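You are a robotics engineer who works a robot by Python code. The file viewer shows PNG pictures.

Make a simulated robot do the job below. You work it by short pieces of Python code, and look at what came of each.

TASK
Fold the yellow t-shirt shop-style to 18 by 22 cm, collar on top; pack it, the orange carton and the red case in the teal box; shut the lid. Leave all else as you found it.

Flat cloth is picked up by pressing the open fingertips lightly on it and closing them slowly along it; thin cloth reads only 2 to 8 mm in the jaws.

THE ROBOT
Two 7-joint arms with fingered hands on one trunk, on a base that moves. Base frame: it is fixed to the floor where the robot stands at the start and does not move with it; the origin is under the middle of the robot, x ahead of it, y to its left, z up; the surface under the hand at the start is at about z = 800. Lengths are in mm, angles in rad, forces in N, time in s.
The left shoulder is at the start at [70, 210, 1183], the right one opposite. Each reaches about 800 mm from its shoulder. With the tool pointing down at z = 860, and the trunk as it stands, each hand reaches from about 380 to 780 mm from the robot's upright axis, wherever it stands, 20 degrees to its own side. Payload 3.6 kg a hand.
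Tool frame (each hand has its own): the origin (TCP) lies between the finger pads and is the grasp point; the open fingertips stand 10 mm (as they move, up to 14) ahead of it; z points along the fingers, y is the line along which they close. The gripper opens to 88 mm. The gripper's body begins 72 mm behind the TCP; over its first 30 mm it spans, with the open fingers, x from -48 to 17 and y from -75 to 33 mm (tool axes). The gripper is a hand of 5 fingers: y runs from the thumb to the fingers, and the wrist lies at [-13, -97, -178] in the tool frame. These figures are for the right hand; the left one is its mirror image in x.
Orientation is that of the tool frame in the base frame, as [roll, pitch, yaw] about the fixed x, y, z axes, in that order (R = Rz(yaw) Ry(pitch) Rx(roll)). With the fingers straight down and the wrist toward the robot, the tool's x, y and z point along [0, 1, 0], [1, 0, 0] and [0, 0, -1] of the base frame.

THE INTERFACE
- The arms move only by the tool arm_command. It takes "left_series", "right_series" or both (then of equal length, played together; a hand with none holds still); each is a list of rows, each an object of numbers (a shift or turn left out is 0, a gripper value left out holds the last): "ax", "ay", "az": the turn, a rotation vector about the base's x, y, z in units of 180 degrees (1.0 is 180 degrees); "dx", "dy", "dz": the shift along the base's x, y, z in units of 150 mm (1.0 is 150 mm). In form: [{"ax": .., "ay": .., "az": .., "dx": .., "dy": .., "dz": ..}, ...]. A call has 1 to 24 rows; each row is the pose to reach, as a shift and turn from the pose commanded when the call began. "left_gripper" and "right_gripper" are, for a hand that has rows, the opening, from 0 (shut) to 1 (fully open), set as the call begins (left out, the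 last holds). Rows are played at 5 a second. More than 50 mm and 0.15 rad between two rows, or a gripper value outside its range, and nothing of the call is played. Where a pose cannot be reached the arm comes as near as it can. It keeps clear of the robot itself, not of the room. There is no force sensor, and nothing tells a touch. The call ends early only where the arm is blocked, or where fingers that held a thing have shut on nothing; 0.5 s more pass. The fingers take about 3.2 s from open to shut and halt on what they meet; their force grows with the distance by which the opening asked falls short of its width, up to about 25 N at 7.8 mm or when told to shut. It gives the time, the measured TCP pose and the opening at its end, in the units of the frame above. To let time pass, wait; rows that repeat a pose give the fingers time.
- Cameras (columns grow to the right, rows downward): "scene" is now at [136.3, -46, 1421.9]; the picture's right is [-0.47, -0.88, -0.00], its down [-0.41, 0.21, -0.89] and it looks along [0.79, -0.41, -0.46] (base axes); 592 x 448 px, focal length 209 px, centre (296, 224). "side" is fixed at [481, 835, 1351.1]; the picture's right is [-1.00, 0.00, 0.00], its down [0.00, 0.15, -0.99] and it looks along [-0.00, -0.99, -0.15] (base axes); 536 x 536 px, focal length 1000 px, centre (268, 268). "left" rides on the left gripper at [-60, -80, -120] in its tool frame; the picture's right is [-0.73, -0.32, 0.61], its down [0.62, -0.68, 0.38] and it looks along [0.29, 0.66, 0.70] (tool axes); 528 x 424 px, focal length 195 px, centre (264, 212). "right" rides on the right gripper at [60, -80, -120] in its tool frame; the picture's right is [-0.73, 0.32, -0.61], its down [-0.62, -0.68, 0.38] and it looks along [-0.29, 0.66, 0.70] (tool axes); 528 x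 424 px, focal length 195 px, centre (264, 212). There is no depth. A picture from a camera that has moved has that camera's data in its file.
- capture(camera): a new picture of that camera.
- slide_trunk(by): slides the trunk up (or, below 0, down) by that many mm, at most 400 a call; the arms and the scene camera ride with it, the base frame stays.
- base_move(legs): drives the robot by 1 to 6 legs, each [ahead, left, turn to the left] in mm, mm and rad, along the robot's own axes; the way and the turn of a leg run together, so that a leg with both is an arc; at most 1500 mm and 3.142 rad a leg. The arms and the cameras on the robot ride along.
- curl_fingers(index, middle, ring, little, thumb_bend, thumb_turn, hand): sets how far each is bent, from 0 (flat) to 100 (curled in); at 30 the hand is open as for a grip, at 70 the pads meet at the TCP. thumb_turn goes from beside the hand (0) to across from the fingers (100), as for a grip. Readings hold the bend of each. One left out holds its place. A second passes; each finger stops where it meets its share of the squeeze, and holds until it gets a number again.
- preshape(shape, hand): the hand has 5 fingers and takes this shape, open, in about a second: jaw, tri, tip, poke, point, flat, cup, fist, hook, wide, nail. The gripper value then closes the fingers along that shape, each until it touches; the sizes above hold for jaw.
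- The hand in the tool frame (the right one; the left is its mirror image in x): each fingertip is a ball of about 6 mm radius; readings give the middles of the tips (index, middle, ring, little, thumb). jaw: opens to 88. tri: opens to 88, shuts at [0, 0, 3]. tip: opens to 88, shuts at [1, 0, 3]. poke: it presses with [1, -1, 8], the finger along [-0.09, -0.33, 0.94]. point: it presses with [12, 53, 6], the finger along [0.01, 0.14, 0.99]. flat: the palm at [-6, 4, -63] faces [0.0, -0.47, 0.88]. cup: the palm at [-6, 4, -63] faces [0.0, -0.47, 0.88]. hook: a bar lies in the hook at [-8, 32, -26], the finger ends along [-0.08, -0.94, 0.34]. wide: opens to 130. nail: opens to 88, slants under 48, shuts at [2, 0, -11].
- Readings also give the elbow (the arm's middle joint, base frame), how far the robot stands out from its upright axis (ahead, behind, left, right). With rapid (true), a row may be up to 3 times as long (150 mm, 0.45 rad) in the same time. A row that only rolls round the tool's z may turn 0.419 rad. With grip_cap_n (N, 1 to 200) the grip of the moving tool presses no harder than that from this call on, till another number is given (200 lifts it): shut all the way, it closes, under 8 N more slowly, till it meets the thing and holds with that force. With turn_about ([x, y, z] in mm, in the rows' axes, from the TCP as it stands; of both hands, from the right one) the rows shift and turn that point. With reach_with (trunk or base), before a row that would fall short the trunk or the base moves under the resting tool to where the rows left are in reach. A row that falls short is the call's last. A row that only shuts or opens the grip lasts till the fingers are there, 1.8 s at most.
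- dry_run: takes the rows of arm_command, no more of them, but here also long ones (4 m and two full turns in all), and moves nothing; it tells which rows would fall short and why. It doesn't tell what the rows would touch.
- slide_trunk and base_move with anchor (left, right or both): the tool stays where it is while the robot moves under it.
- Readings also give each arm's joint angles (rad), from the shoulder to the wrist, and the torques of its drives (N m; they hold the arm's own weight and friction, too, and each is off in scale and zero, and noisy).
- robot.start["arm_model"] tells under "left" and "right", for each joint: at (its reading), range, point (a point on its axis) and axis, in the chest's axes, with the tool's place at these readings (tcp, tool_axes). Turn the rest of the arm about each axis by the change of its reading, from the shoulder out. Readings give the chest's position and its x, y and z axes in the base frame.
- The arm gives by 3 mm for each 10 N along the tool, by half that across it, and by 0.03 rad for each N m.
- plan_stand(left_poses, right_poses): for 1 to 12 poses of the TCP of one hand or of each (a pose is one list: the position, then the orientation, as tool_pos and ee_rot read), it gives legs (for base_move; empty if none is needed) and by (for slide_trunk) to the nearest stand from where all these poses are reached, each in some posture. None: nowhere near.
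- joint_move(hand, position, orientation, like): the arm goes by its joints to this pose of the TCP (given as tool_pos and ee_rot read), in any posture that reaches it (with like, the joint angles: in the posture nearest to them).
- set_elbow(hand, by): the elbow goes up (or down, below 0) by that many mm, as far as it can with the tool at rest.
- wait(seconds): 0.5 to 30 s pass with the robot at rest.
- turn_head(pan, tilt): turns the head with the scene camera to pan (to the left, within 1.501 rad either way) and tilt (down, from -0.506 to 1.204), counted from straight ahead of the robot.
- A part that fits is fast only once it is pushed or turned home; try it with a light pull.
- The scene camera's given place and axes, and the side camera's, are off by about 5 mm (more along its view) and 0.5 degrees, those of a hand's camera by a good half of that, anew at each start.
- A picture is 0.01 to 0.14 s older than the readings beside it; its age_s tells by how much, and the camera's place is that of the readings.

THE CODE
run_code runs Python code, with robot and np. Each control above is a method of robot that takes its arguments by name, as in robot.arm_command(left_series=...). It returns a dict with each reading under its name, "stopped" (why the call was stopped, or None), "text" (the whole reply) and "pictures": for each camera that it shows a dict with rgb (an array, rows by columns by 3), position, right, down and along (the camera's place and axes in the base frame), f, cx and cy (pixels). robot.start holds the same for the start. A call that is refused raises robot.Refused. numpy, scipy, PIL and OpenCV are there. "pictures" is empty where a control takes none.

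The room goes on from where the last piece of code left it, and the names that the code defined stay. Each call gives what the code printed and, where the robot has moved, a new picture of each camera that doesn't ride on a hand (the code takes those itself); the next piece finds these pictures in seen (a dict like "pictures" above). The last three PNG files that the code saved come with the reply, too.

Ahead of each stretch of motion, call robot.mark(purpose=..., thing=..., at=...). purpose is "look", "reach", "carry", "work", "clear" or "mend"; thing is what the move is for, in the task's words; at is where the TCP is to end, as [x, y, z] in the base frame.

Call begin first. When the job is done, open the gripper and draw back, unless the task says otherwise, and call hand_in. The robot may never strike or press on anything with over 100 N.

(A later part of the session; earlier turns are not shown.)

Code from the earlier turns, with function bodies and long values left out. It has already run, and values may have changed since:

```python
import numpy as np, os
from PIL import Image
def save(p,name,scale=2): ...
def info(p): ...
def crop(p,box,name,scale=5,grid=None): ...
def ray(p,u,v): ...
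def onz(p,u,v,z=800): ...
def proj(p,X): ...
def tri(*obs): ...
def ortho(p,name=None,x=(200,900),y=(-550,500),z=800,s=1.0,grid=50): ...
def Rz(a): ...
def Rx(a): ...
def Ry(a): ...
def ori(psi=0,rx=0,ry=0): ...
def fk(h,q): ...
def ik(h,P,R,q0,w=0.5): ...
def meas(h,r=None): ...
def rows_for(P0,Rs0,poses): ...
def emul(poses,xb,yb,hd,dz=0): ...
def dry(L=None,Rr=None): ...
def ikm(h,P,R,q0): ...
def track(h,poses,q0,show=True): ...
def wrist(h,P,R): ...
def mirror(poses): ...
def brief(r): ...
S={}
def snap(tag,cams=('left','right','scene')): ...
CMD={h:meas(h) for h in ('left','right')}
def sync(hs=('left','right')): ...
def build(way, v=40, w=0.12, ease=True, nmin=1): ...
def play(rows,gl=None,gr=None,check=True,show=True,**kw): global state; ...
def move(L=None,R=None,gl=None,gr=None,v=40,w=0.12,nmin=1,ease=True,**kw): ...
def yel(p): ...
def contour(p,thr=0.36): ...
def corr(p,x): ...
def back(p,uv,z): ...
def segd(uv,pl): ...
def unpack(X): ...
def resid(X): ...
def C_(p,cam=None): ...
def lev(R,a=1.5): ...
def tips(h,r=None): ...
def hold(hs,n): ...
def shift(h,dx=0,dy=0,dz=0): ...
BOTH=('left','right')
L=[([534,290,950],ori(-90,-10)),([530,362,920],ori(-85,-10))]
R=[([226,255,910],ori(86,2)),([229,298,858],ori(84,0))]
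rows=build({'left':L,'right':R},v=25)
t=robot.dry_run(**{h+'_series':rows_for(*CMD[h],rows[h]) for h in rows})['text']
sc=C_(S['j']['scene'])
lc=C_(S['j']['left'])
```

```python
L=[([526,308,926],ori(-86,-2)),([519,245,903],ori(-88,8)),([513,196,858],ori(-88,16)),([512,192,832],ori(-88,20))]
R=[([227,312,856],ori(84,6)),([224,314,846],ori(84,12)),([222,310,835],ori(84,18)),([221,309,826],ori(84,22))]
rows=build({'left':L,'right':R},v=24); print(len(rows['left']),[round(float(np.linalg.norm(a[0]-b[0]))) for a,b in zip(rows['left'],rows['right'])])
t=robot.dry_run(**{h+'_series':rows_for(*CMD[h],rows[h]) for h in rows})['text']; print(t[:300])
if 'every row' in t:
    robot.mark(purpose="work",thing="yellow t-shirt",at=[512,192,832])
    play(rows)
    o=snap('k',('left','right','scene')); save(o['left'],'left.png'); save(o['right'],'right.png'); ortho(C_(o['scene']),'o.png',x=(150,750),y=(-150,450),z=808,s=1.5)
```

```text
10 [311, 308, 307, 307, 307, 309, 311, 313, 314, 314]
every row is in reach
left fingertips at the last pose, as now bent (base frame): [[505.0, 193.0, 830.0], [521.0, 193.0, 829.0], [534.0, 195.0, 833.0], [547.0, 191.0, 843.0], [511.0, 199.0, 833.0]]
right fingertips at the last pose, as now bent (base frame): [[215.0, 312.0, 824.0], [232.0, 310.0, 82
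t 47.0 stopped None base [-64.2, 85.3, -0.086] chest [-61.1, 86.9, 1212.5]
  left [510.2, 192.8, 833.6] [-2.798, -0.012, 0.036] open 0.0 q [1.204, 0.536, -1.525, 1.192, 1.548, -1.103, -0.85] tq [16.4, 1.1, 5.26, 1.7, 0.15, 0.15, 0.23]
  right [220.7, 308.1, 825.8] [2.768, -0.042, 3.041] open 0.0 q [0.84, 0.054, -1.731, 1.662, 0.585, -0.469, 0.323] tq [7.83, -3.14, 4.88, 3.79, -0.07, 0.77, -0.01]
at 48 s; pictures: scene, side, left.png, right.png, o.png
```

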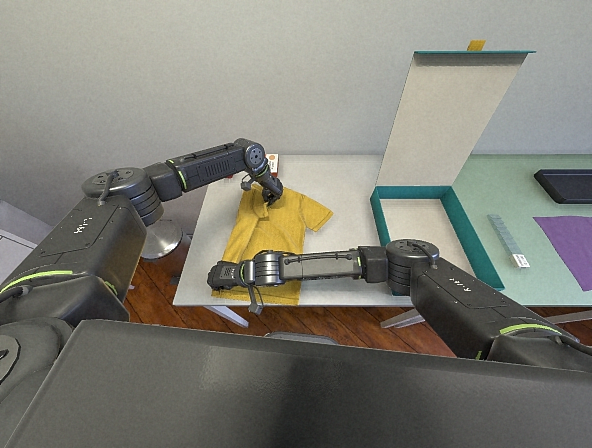

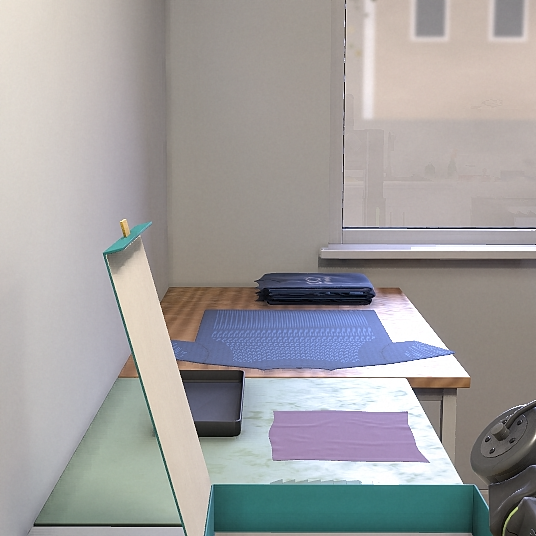

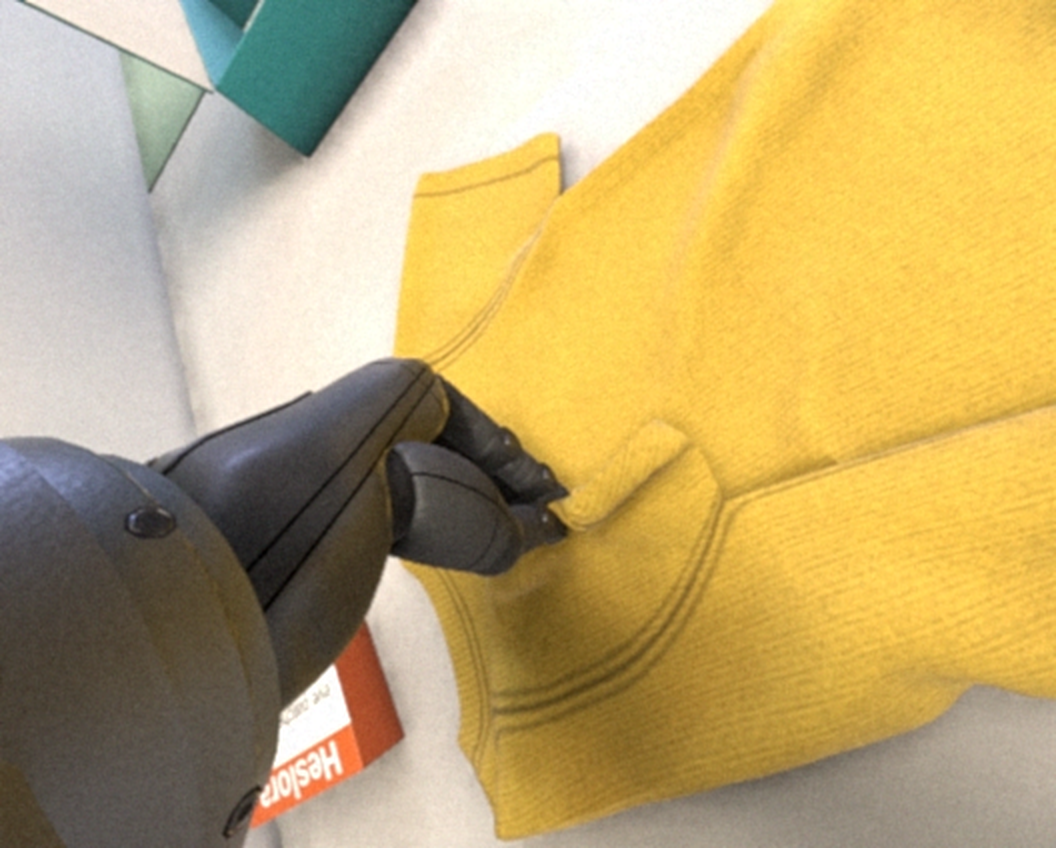

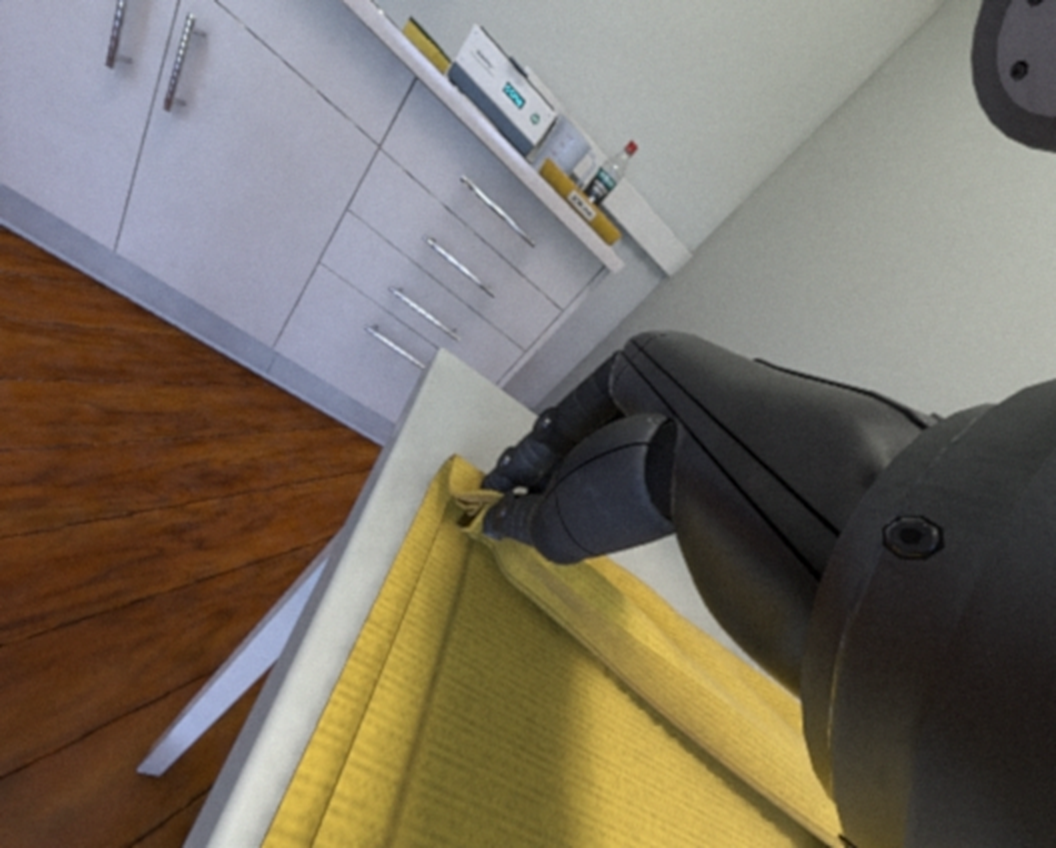

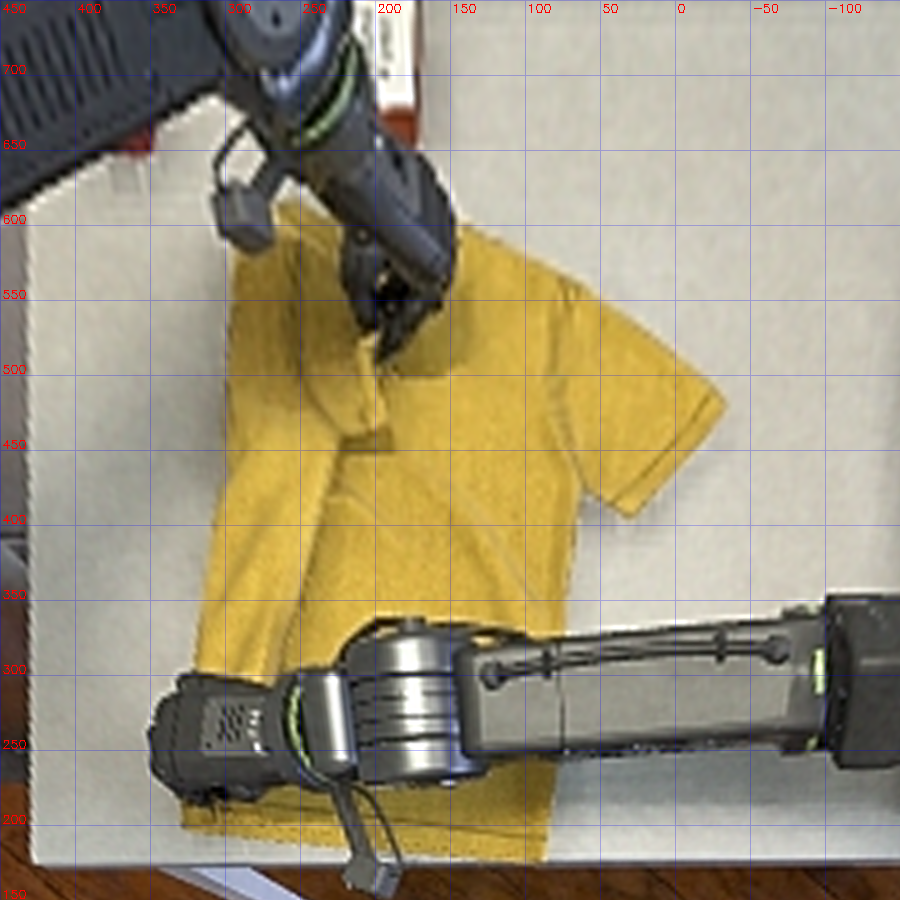

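```python
ims=[]
for t_,c_,b in (('d','right',(200,220,280,300)),('e','right',(185,215,265,295)),('j','right',(195,215,275,295)),('k','right',(200,215,280,295)),('g','left',(265,195,365,295)),('f','left',(265,195,365,295))):
    ims.append(np.array(Image.fromarray(S[t_][c_]['rgb'].astype(np.uint8)).crop(b).resize((480,480),Image.BICUBIC)))
Image.fromarray(np.vstack([np.hstack(ims[:3]),np.hstack(ims[3:])])).save('a.png')
```

```text
at 48 s; pictures: a.png
```

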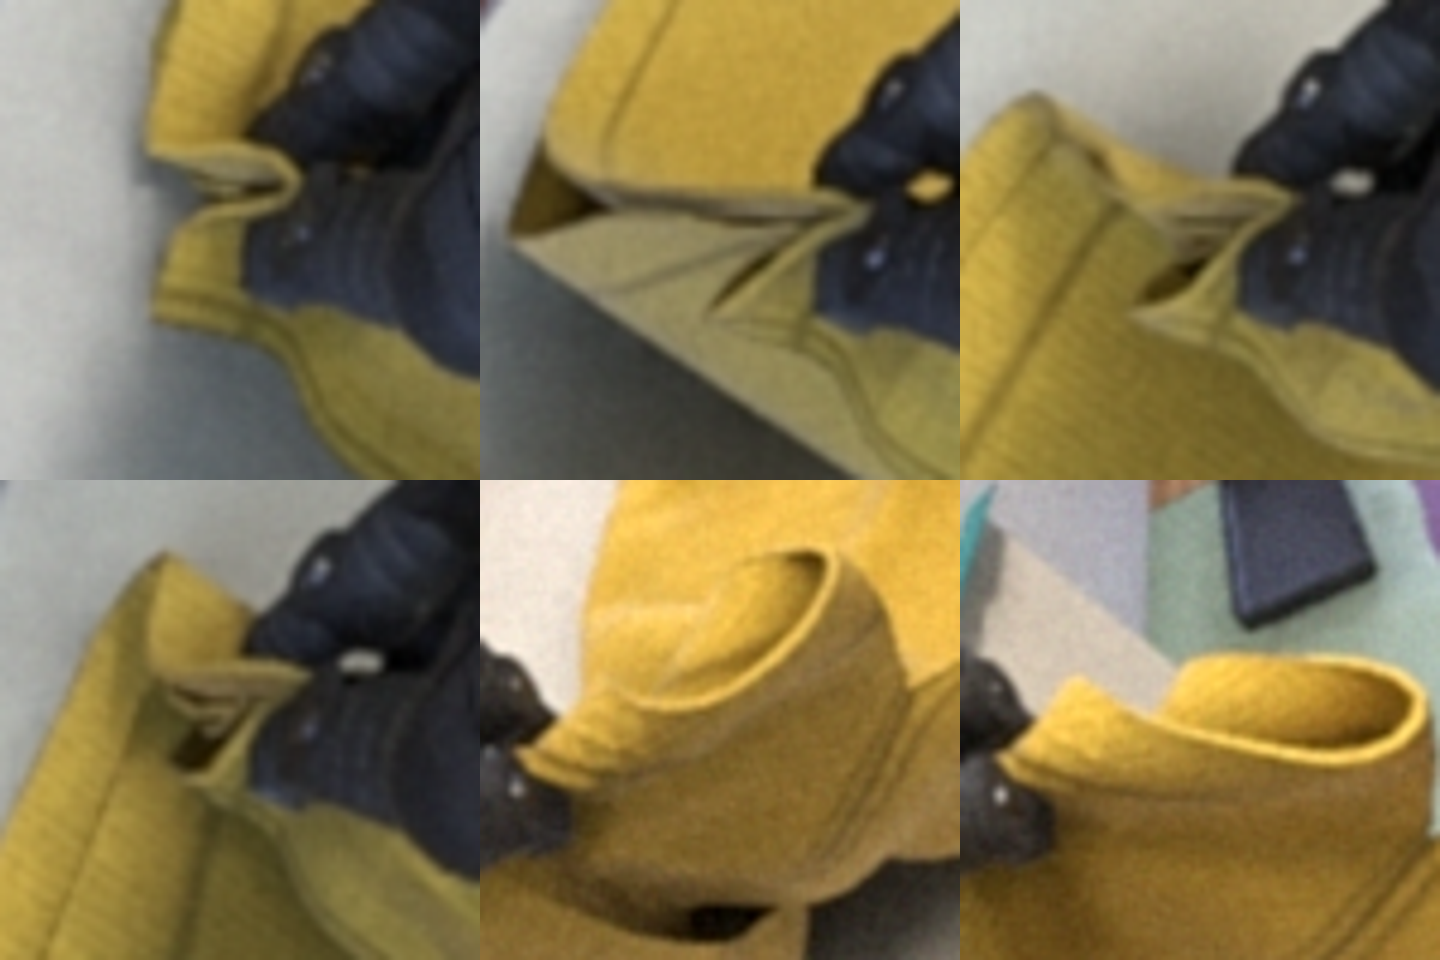

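```python
robot.mark(purpose="work",thing="yellow t-shirt",at=[512,197,826])
move(L=[([512,197,826],ori(-88,16))],R=[([221,313,821],ori(84,18))],v=10,show=False)
robot.mark(purpose="clear",thing="yellow t-shirt",at=[512,192,880])
play(hold(BOTH,4),gl=0.36,gr=0.36,show=False)
move(L=[([512,192,850],ori(-88,14)),([508,165,900],ori(-85,8))],R=[([221,306,846],ori(84,16)),([220,275,900],ori(84,10))],v=25)
o=snap('l',('left','right','scene')); save(o['left'],'left.png'); save(o['right'],'right.png'); ortho(C_(o['scene']),'o.png',x=(150,750),y=(-150,450),z=808,s=1.5)
```

```text
t 52.0 stopped None base [-64.2, 85.3, -0.086] chest [-60.9, 87.0, 1212.8]
  left [507.0, 166.0, 901.4] [-3.002, -0.01, 0.086] open 32.2 q [1.243, 0.635, -1.428, 1.358, 1.667, -1.075, -0.787] tq [15.84, 2.17, 6.12, 1.98, 0.21, 0.24, 0.27]
  right [219.6, 274.5, 899.9] [2.969, -0.014, 3.032] open 31.1 q [1.042, 0.066, -1.663, 1.918, 0.744, -0.859, 0.415] tq [9.67, -2.88, 5.86, 3.01, -0.1, 0.61, -0.02]
at 52 s; pictures: scene, side, left.png, right.png, o.png
```

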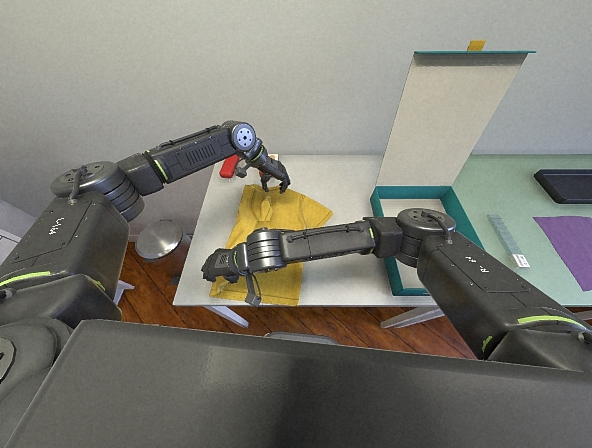

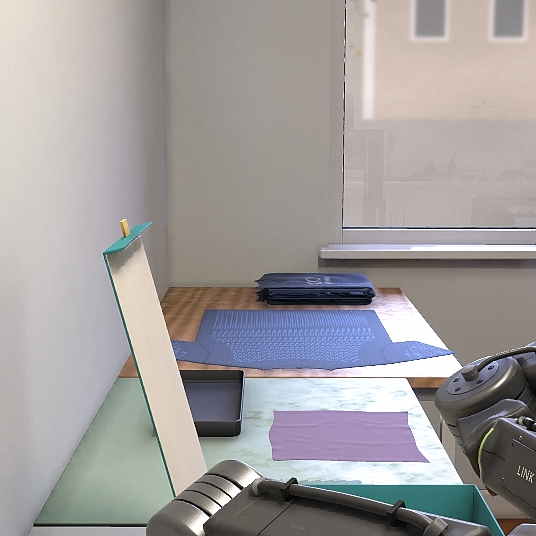

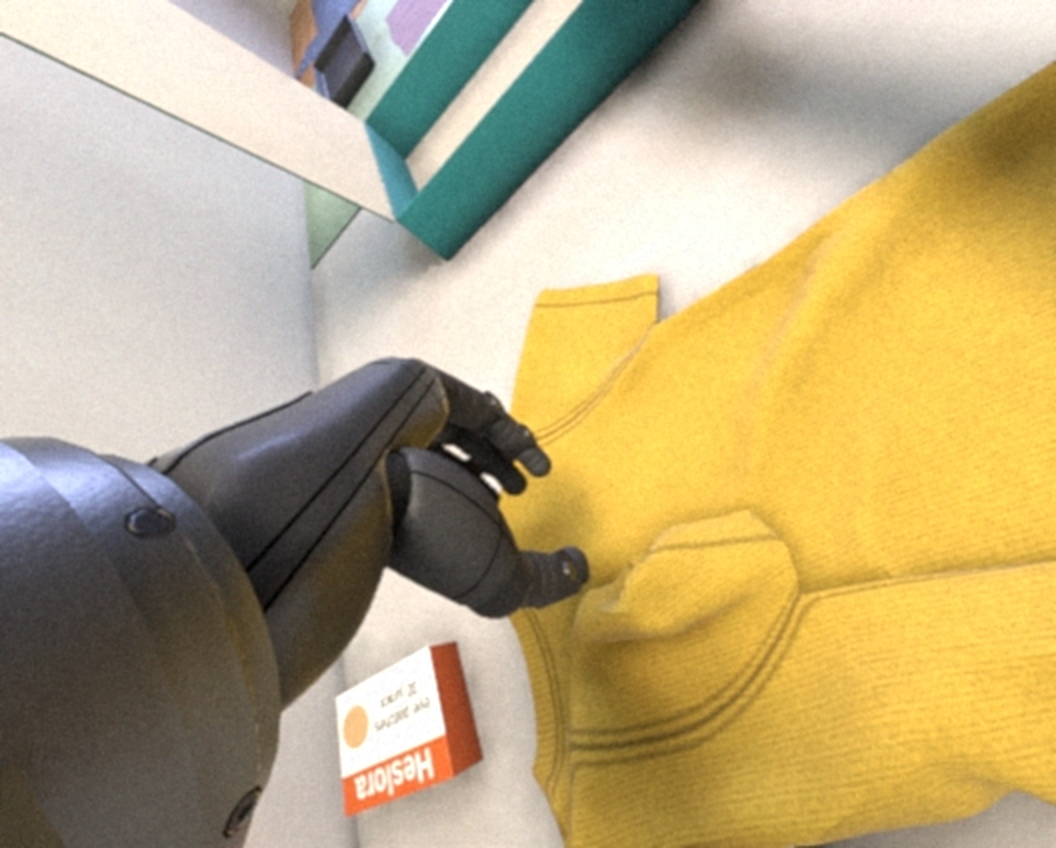

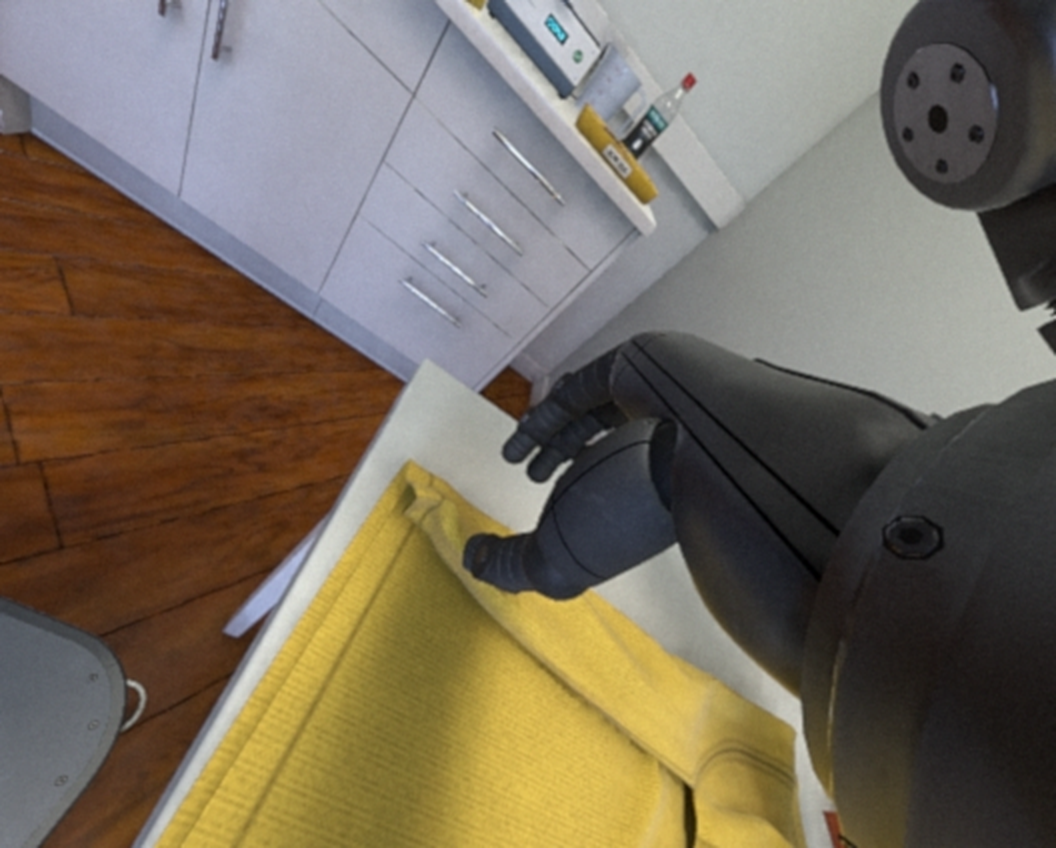

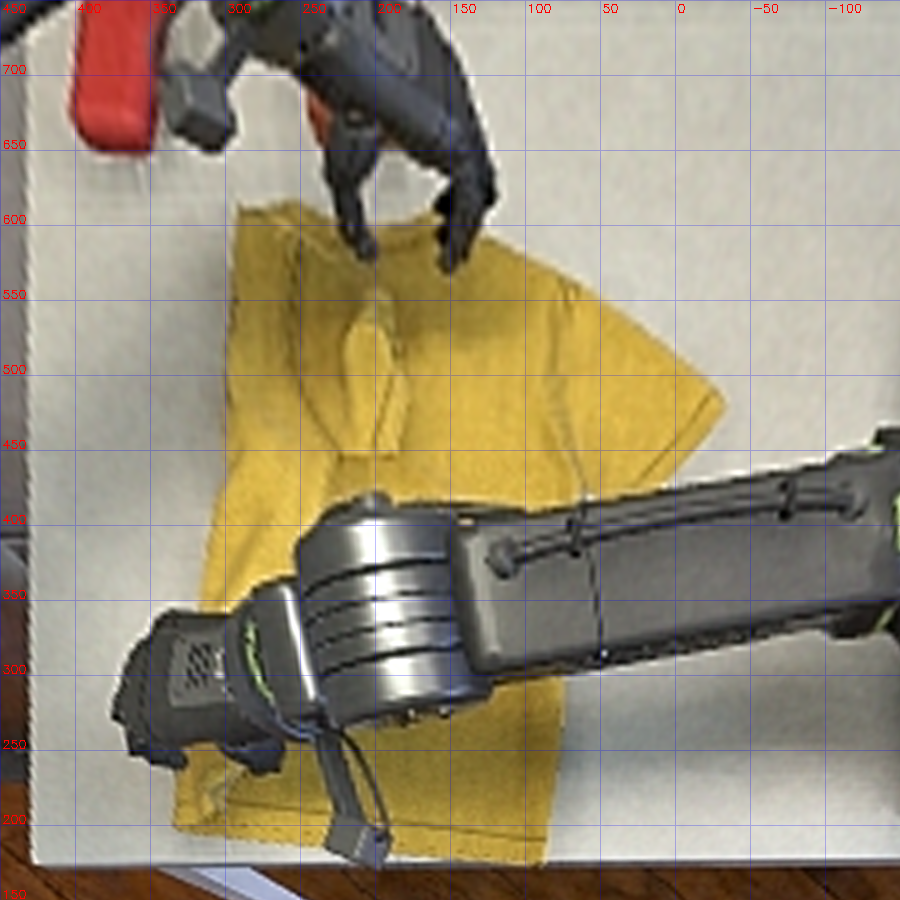

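```python
L=[([490,60,895],ori(-82,2)),([474,4,865],ori(-80))]
R=[([212,170,895],ori(84,3)),([207,111,865],ori(84))]
rows=build({'left':L,'right':R},v=40)
t=robot.dry_run(**{h+'_series':rows_for(*CMD[h],rows[h]+[(rows[h][-1][0]-[0,0,55],rows[h][-1][1])]) for h in rows})['text']; print(t[:300])
if 'every row' in t:
    robot.mark(purpose="reach",thing="yellow t-shirt",at=[474,4,865])
    play(rows)
    o=snap('m',('left','right','scene')); ortho(C_(o['left']),'left.png',x=(380,620),y=(-80,160),z=803,s=3,grid=20); ortho(C_(o['right']),'right.png',x=(150,450),y=(50,370),z=803,s=3,grid=20); ortho(C_(o['scene']),'o.png',x=(150,750),y=(-150,450),z=808,s=1.5)
```

```text
every row is in reach
left fingertips at the last pose, as now bent (base frame): [[471.0, -17.0, 807.0], [485.0, -15.0, 808.0], [499.0, -13.0, 811.0], [512.0, -12.0, 821.0], [469.0, 28.0, 809.0]]
right fingertips at the last pose, as now bent (base frame): [[204.0, 133.0, 807.0], [218.0, 132.0, 807
t 54.5 stopped None base [-64.2, 85.3, -0.086] chest [-61.1, 85.7, 1212.7]
  left [472.2, 4.8, 866.4] [3.142, 0.004, 0.176] open 32.2 q [1.178, 0.347, -1.504, 1.323, 1.491, -0.81, -0.438] tq [15.99, 0.5, 5.98, 2.27, 0.23, 0.39, 0.23]
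  right [206.8, 110.5, 865.3] [-3.14, 0.0, 3.035] open 31.1 q [1.108, 0.511, -1.787, 2.246, 0.78, -0.88, 0.326] tq [8.5, -0.37, 4.86, 2.93, -0.2, 0.48, 0.05]
at 55 s; pictures: scene, side, left.png, right.png, o.png
```

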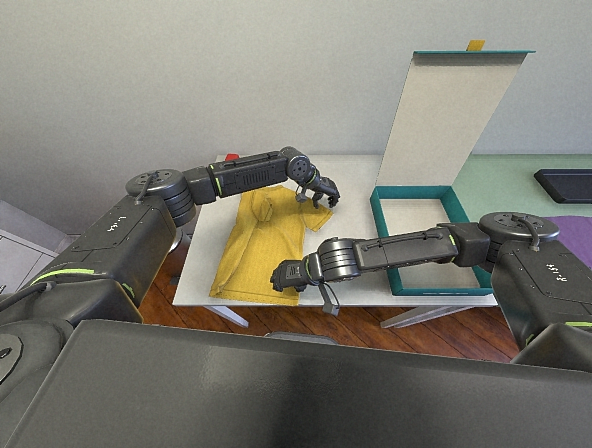

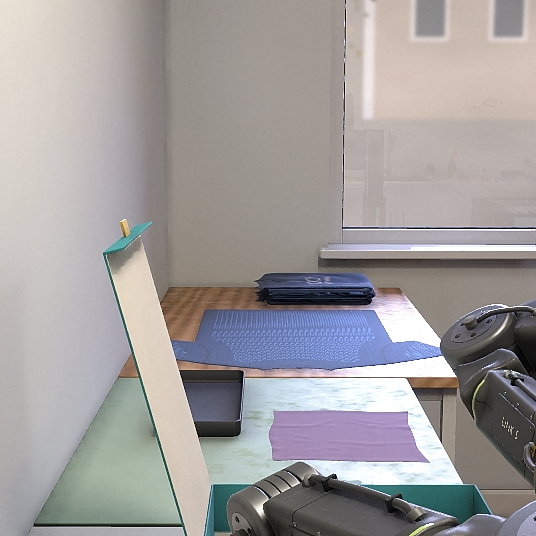

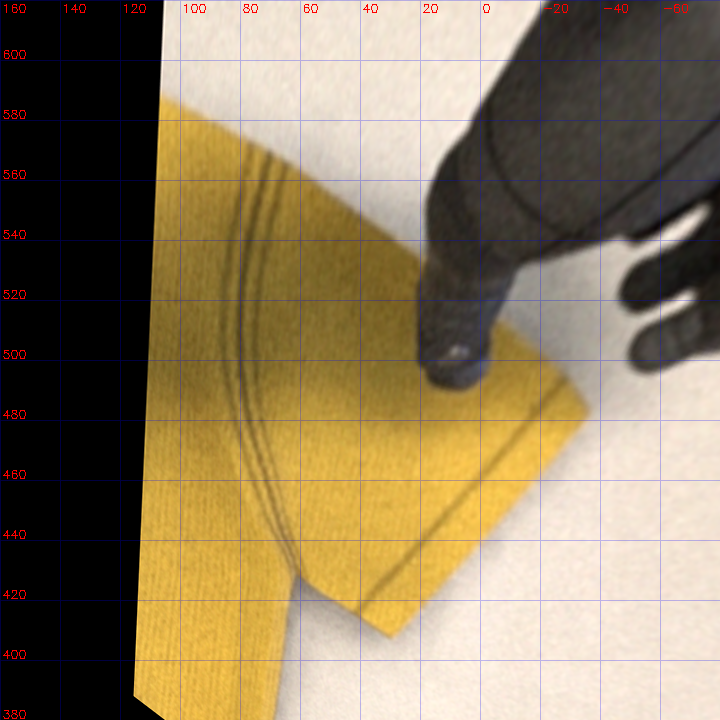

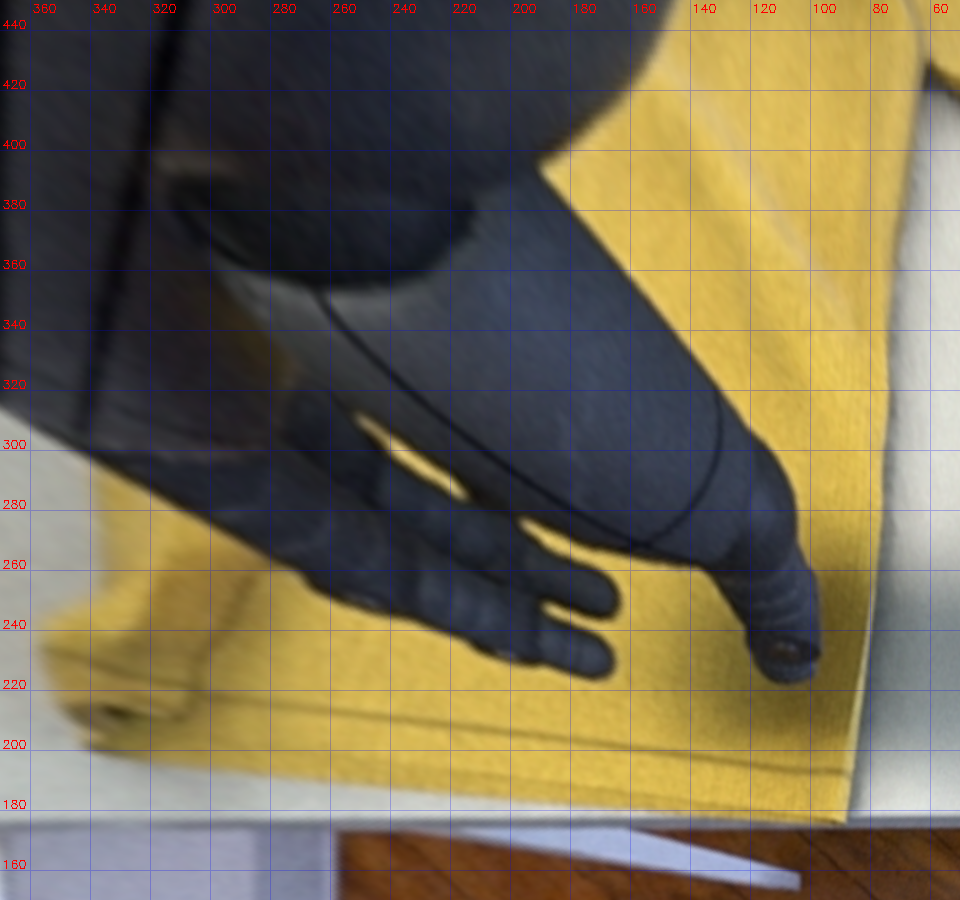

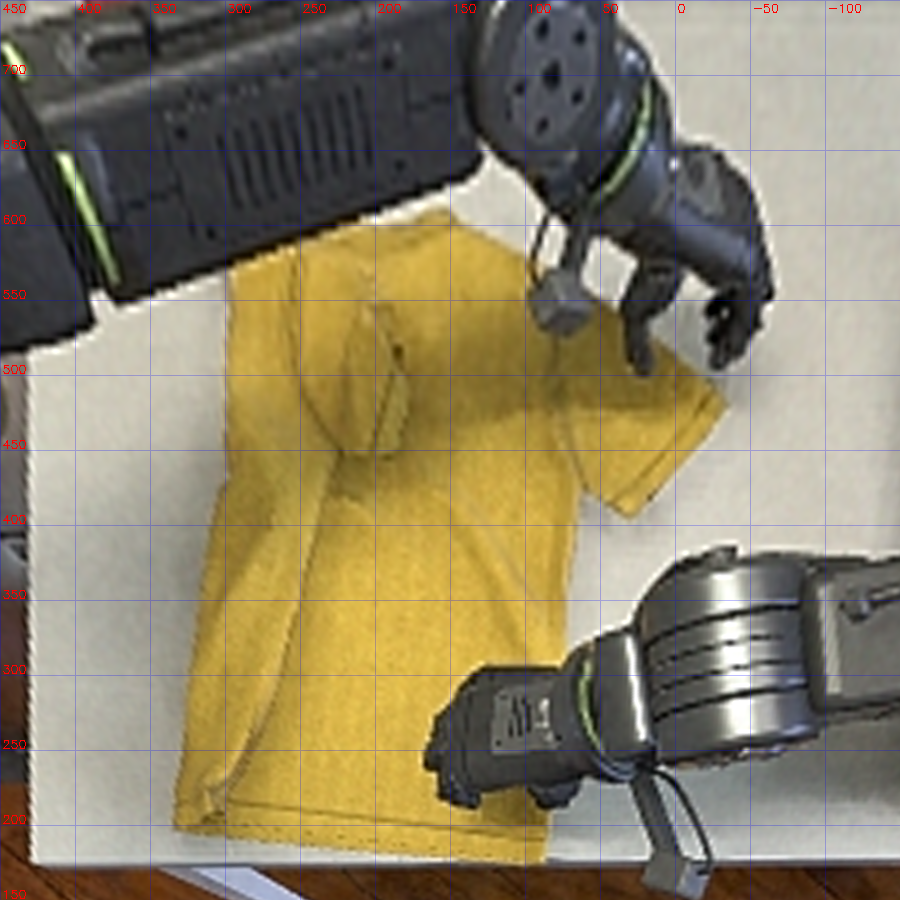

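```python
robot.mark(purpose="reach",thing="yellow t-shirt",at=[480,-3,809])
move(L=[([481,-3,822],lev(ori(-80))),([481,-3,809],lev(ori(-80)))],R=[([206,110,822],lev(ori(84))),([206,110,809],lev(ori(84)))],v=22)
print(tips('left').tolist(),tips('right').tolist())
play({'left':[shift('left',dy=min(i,4)*2.5,dz=-0.5) for i in range(1,8)],'right':[shift('right',dy=min(i,4)*2.5,dz=-0.5) for i in range(1,8)]},gl=0,gr=0)
o=snap('n',('left','right','scene')); crop(o['left'],(200,170,400,370),'left.png',4); crop(o['right'],(140,170,340,370),'right.png',4); ortho(C_(o['scene']),'o.png',x=(150,750),y=(-150,450),z=808,s=1.5)
```

```text
t 55.9 stopped None base [-64.2, 85.3, -0.086] chest [-62.0, 85.7, 1212.9]
  left [479.2, -2.0, 811.2] [3.112, 0.0, 0.175] open 32.6 q [1.066, 0.267, -1.477, 1.131, 1.525, -0.735, -0.623] tq [14.63, -0.77, 4.37, 2.42, 0.23, 0.13, 0.21]
  right [205.7, 109.8, 810.9] [3.121, 0.005, 3.037] open 31.1 q [0.993, 0.517, -1.836, 2.122, 0.67, -0.761, 0.267] tq [7.78, 1.22, 3.07, 2.32, 0.07, 0.06, -0.04]
[[478.2, -24.5, 808.8], [492.0, -22.3, 808.7], [505.4, -19.6, 812.7], [519.5, -19.3, 821.6], [475.1, 20.7, 808.5]] [[203.0, 131.2, 808.4], [216.8, 130.2, 807.8], [230.4, 129.5, 812.1], [243.8, 129.0, 821.5], [203.8, 87.9, 807.7]]
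t 57.8 stopped None base [-64.2, 85.3, -0.086] chest [-62.8, 85.9, 1212.8]
  left [478.9, 8.4, 811.1] [3.114, 0.0, 0.175] open 0.0 q [1.061, 0.295, -1.47, 1.154, 1.529, -0.738, -0.634] tq [13.49, 0.0, 3.41, 2.22, -0.04, 0.19, 0.22]
  right [205.6, 120.5, 811.7] [3.119, 0.007, 3.037] open 0.0 q [0.986, 0.482, -1.826, 2.105, 0.667, -0.777, 0.279] tq [7.3, 1.31, 2.09, 1.01, -0.11, -0.52, -0.02]
at 59 s; pictures: scene, side, left.png, right.png, o.png
```

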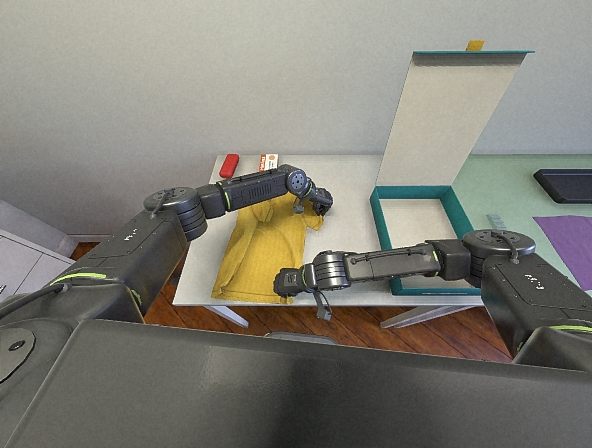

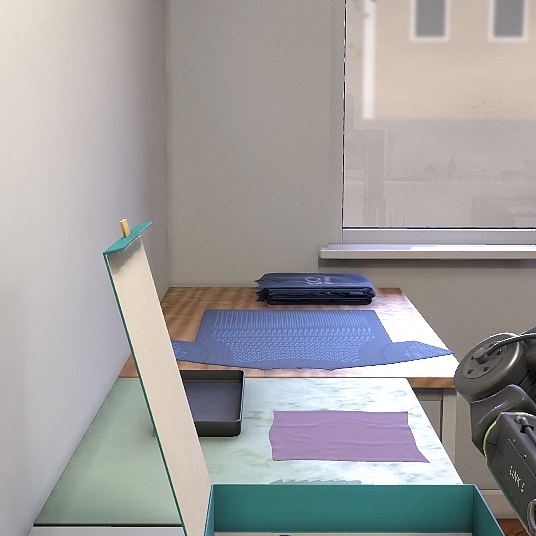

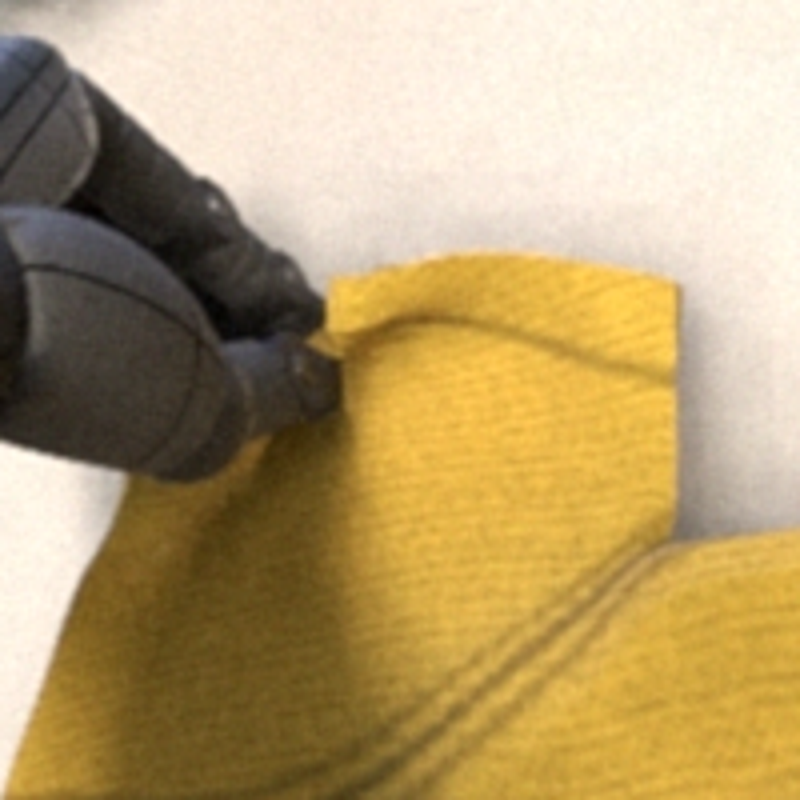

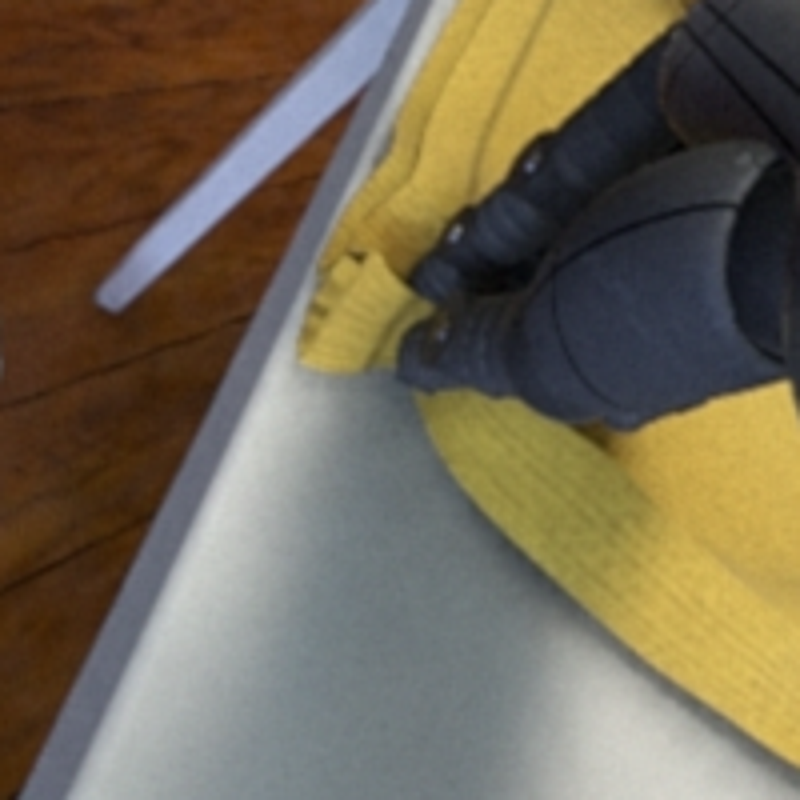

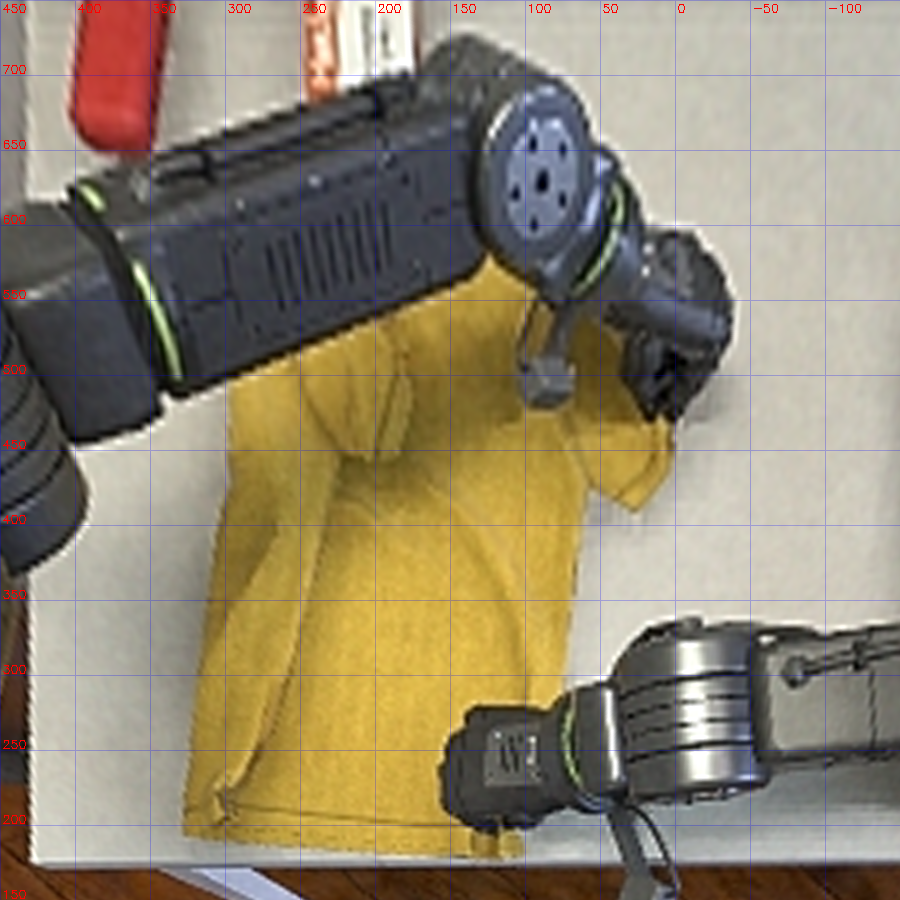

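```python
L=[([484,18,852],ori(-81,-2)),([492,58,898],ori(-83,-6)),([503,122,918],ori(-85,-12)),([513,190,895],ori(-86,-18)),([520,236,845],ori(-86,-20))]
R=[([206,122,828],ori(84,-2)),([207,132,843],ori(84,-7)),([209,152,850],ori(84,-15)),([210,174,842],ori(84,-24)),([211,186,824],ori(84,-30))]
rows=build({'left':L,'right':R},v=26); print(len(rows['left']),[round(float(np.linalg.norm(a[0]-b[0]))) for a,b in zip(rows['left'],rows['right'])])
t=robot.dry_run(**{h+'_series':rows_for(*CMD[h],rows[h]) for h in rows})['text']; print(t[:300])
if 'every row' in t:
    robot.mark(purpose="work",thing="yellow t-shirt",at=[520,236,845])
    play(rows)
    o=snap('o',('left','right','scene')); save(o['left'],'left.png'); save(o['right'],'right.png'); ortho(C_(o['scene']),'o.png',x=(150,750),y=(-150,450),z=808,s=1.5)
```

```text
14 [297, 298, 298, 299, 300, 301, 302, 304, 305, 307, 309, 311, 313, 314]
every row is in reach
left fingertips at the last pose, as now bent (base frame): [[514.0, 235.0, 844.0], [528.0, 237.0, 843.0], [541.0, 240.0, 845.0], [554.0, 243.0, 854.0], [518.0, 243.0, 841.0]]
right fingertips at the last pose, as now bent (base frame): [[206.0, 188.0, 818.0], [218.0, 187.0, 81
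t 62.6 stopped None base [-64.2, 85.3, -0.086] chest [-61.1, 87.6, 1212.8]
  left [518.9, 237.5, 845.7] [2.791, 0.025, 0.066] open 0.0 q [0.899, 0.674, -1.054, 0.948, 2.164, -1.159, -1.581] tq [15.88, 4.31, 4.54, 2.69, 0.56, 0.06, 0.25]
  right [210.8, 186.7, 824.2] [-2.619, 0.056, 3.048] open 0.0 q [1.093, -0.093, -1.805, 1.735, 0.969, -1.386, 0.354] tq [9.26, -2.27, 5.54, 2.7, -0.02, 0.13, 0.04]
at 63 s; pictures: scene, side, left.png, right.png, o.png
```

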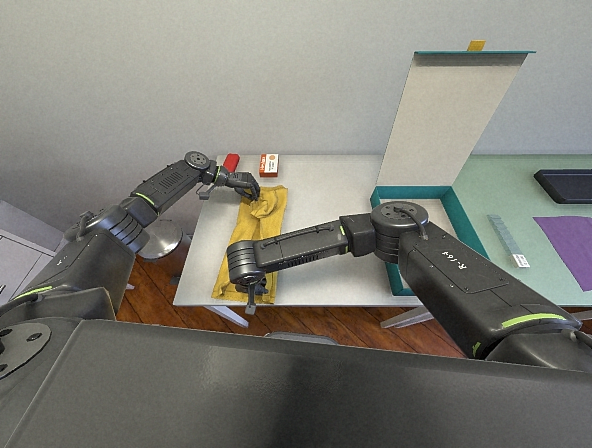

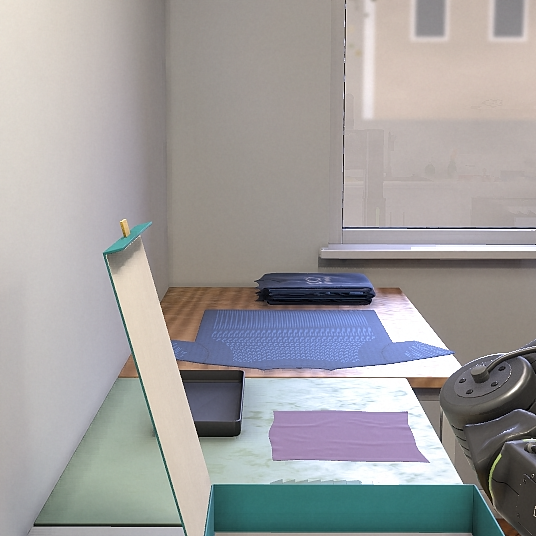

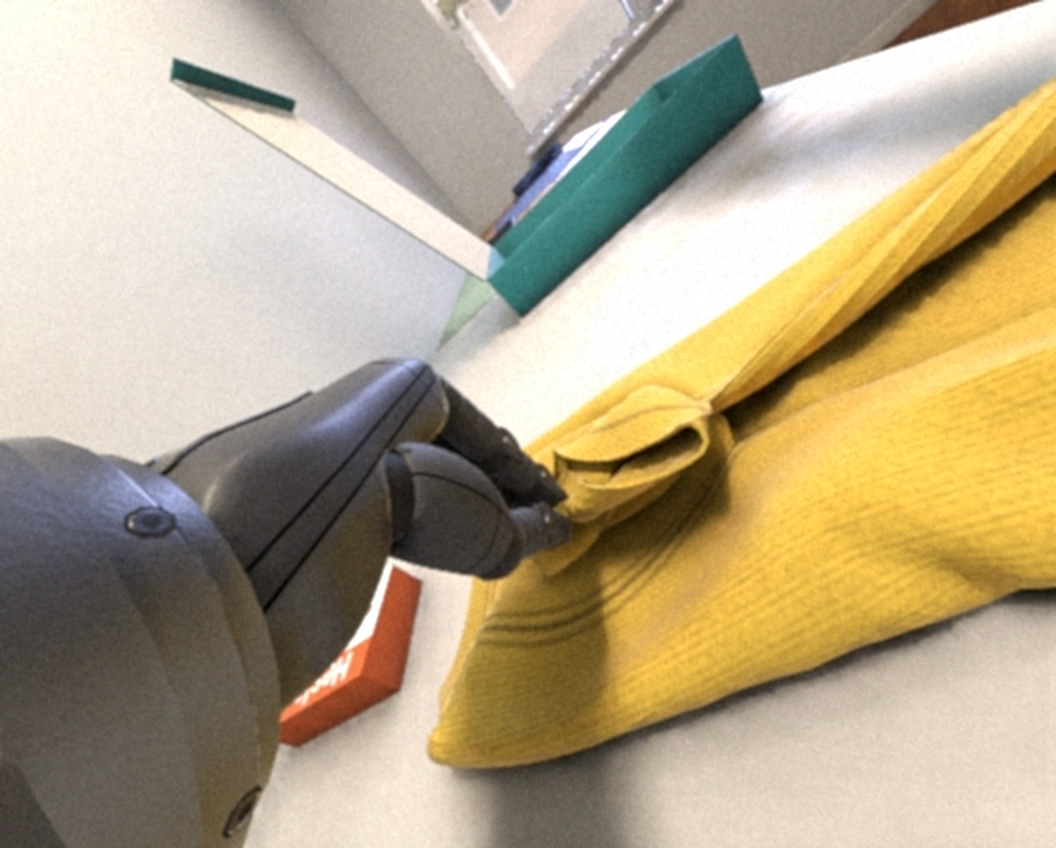

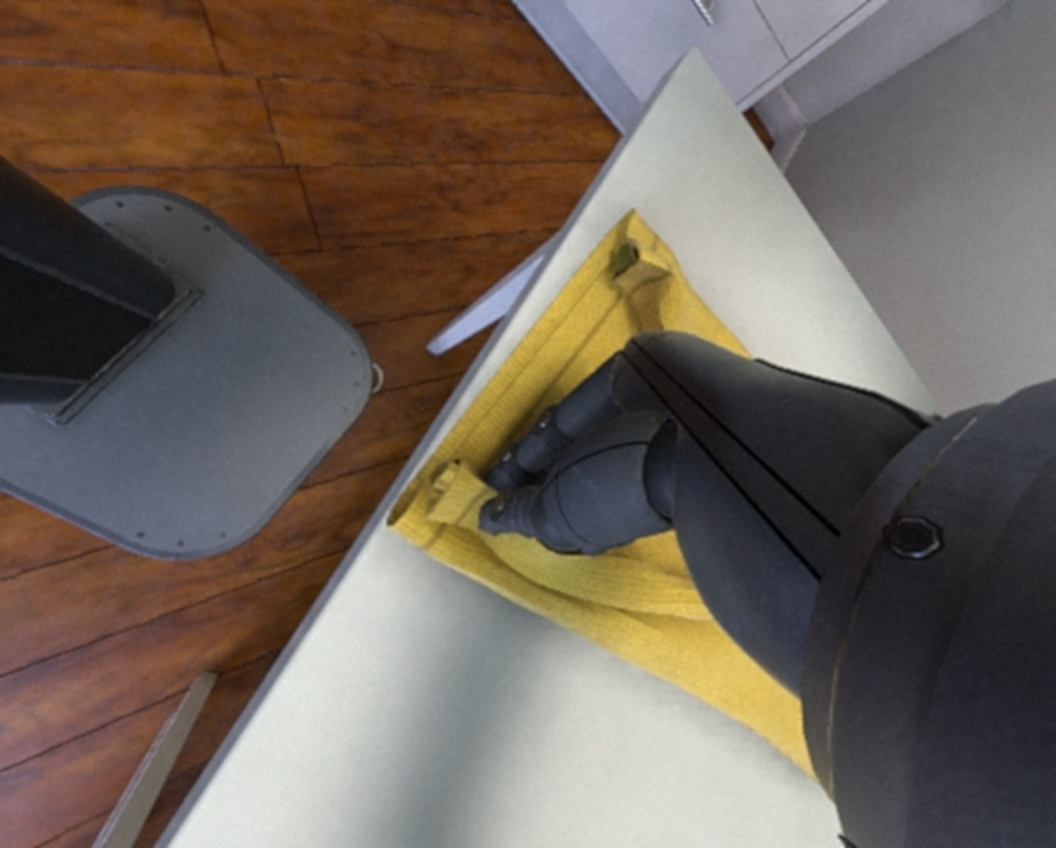

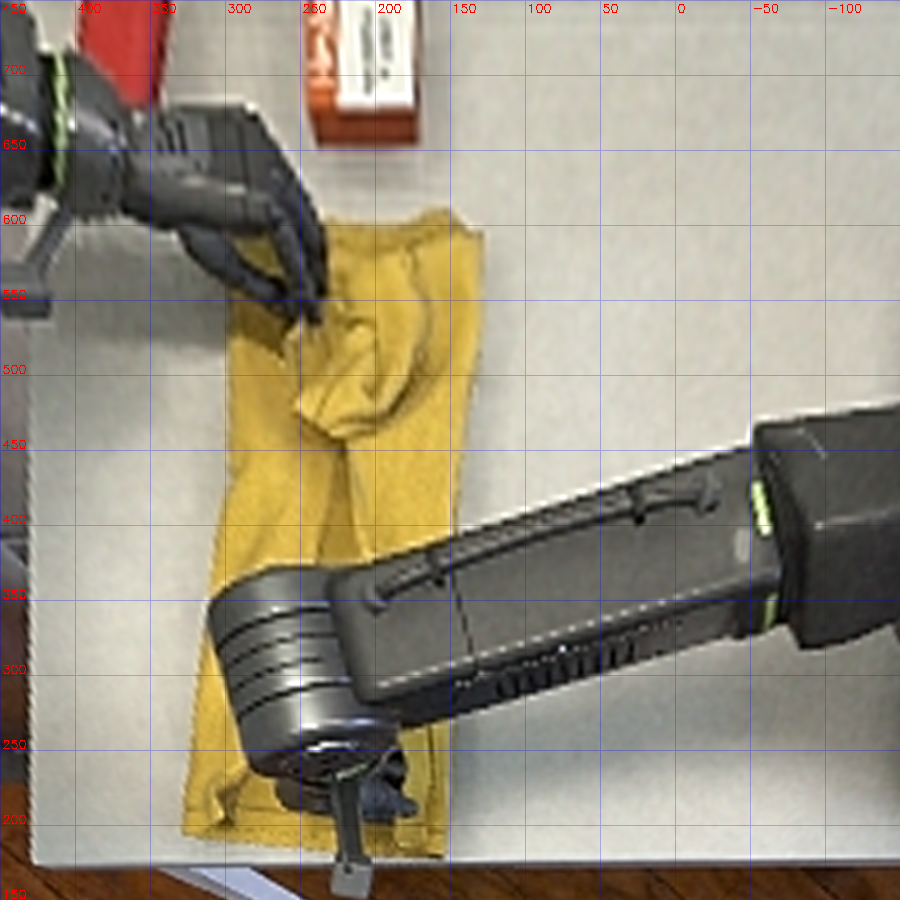

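```python
robot.mark(purpose="work",thing="yellow t-shirt",at=[519,214,832])
move(L=[([519,214,832],ori(-86,-14))],R=[([211,182,819],ori(84,-24))],v=8)
o=snap('p',('left','right','scene')); save(o['left'],'left.png'); save(o['right'],'right.png'); ortho(C_(o['scene']),'o.png',x=(150,700),y=(50,400),z=808,s=2,grid=25)
```

```text
t 64.3 stopped None base [-64.2, 85.3, -0.086] chest [-61.2, 87.4, 1212.7]
  left [518.2, 215.0, 832.8] [2.896, 0.02, 0.068] open 0.0 q [0.925, 0.646, -1.126, 1.007, 2.053, -1.075, -1.464] tq [15.87, 3.47, 4.42, 3.36, 0.52, 0.08, 0.24]
  right [210.8, 182.1, 819.9] [-2.721, 0.043, 3.044] open 0.0 q [1.101, -0.016, -1.824, 1.808, 0.93, -1.271, 0.372] tq [8.99, -1.97, 5.18, 2.33, 0.0, 0.1, -0.01]
at 64 s; pictures: scene, side, left.png, right.png, o.png
```

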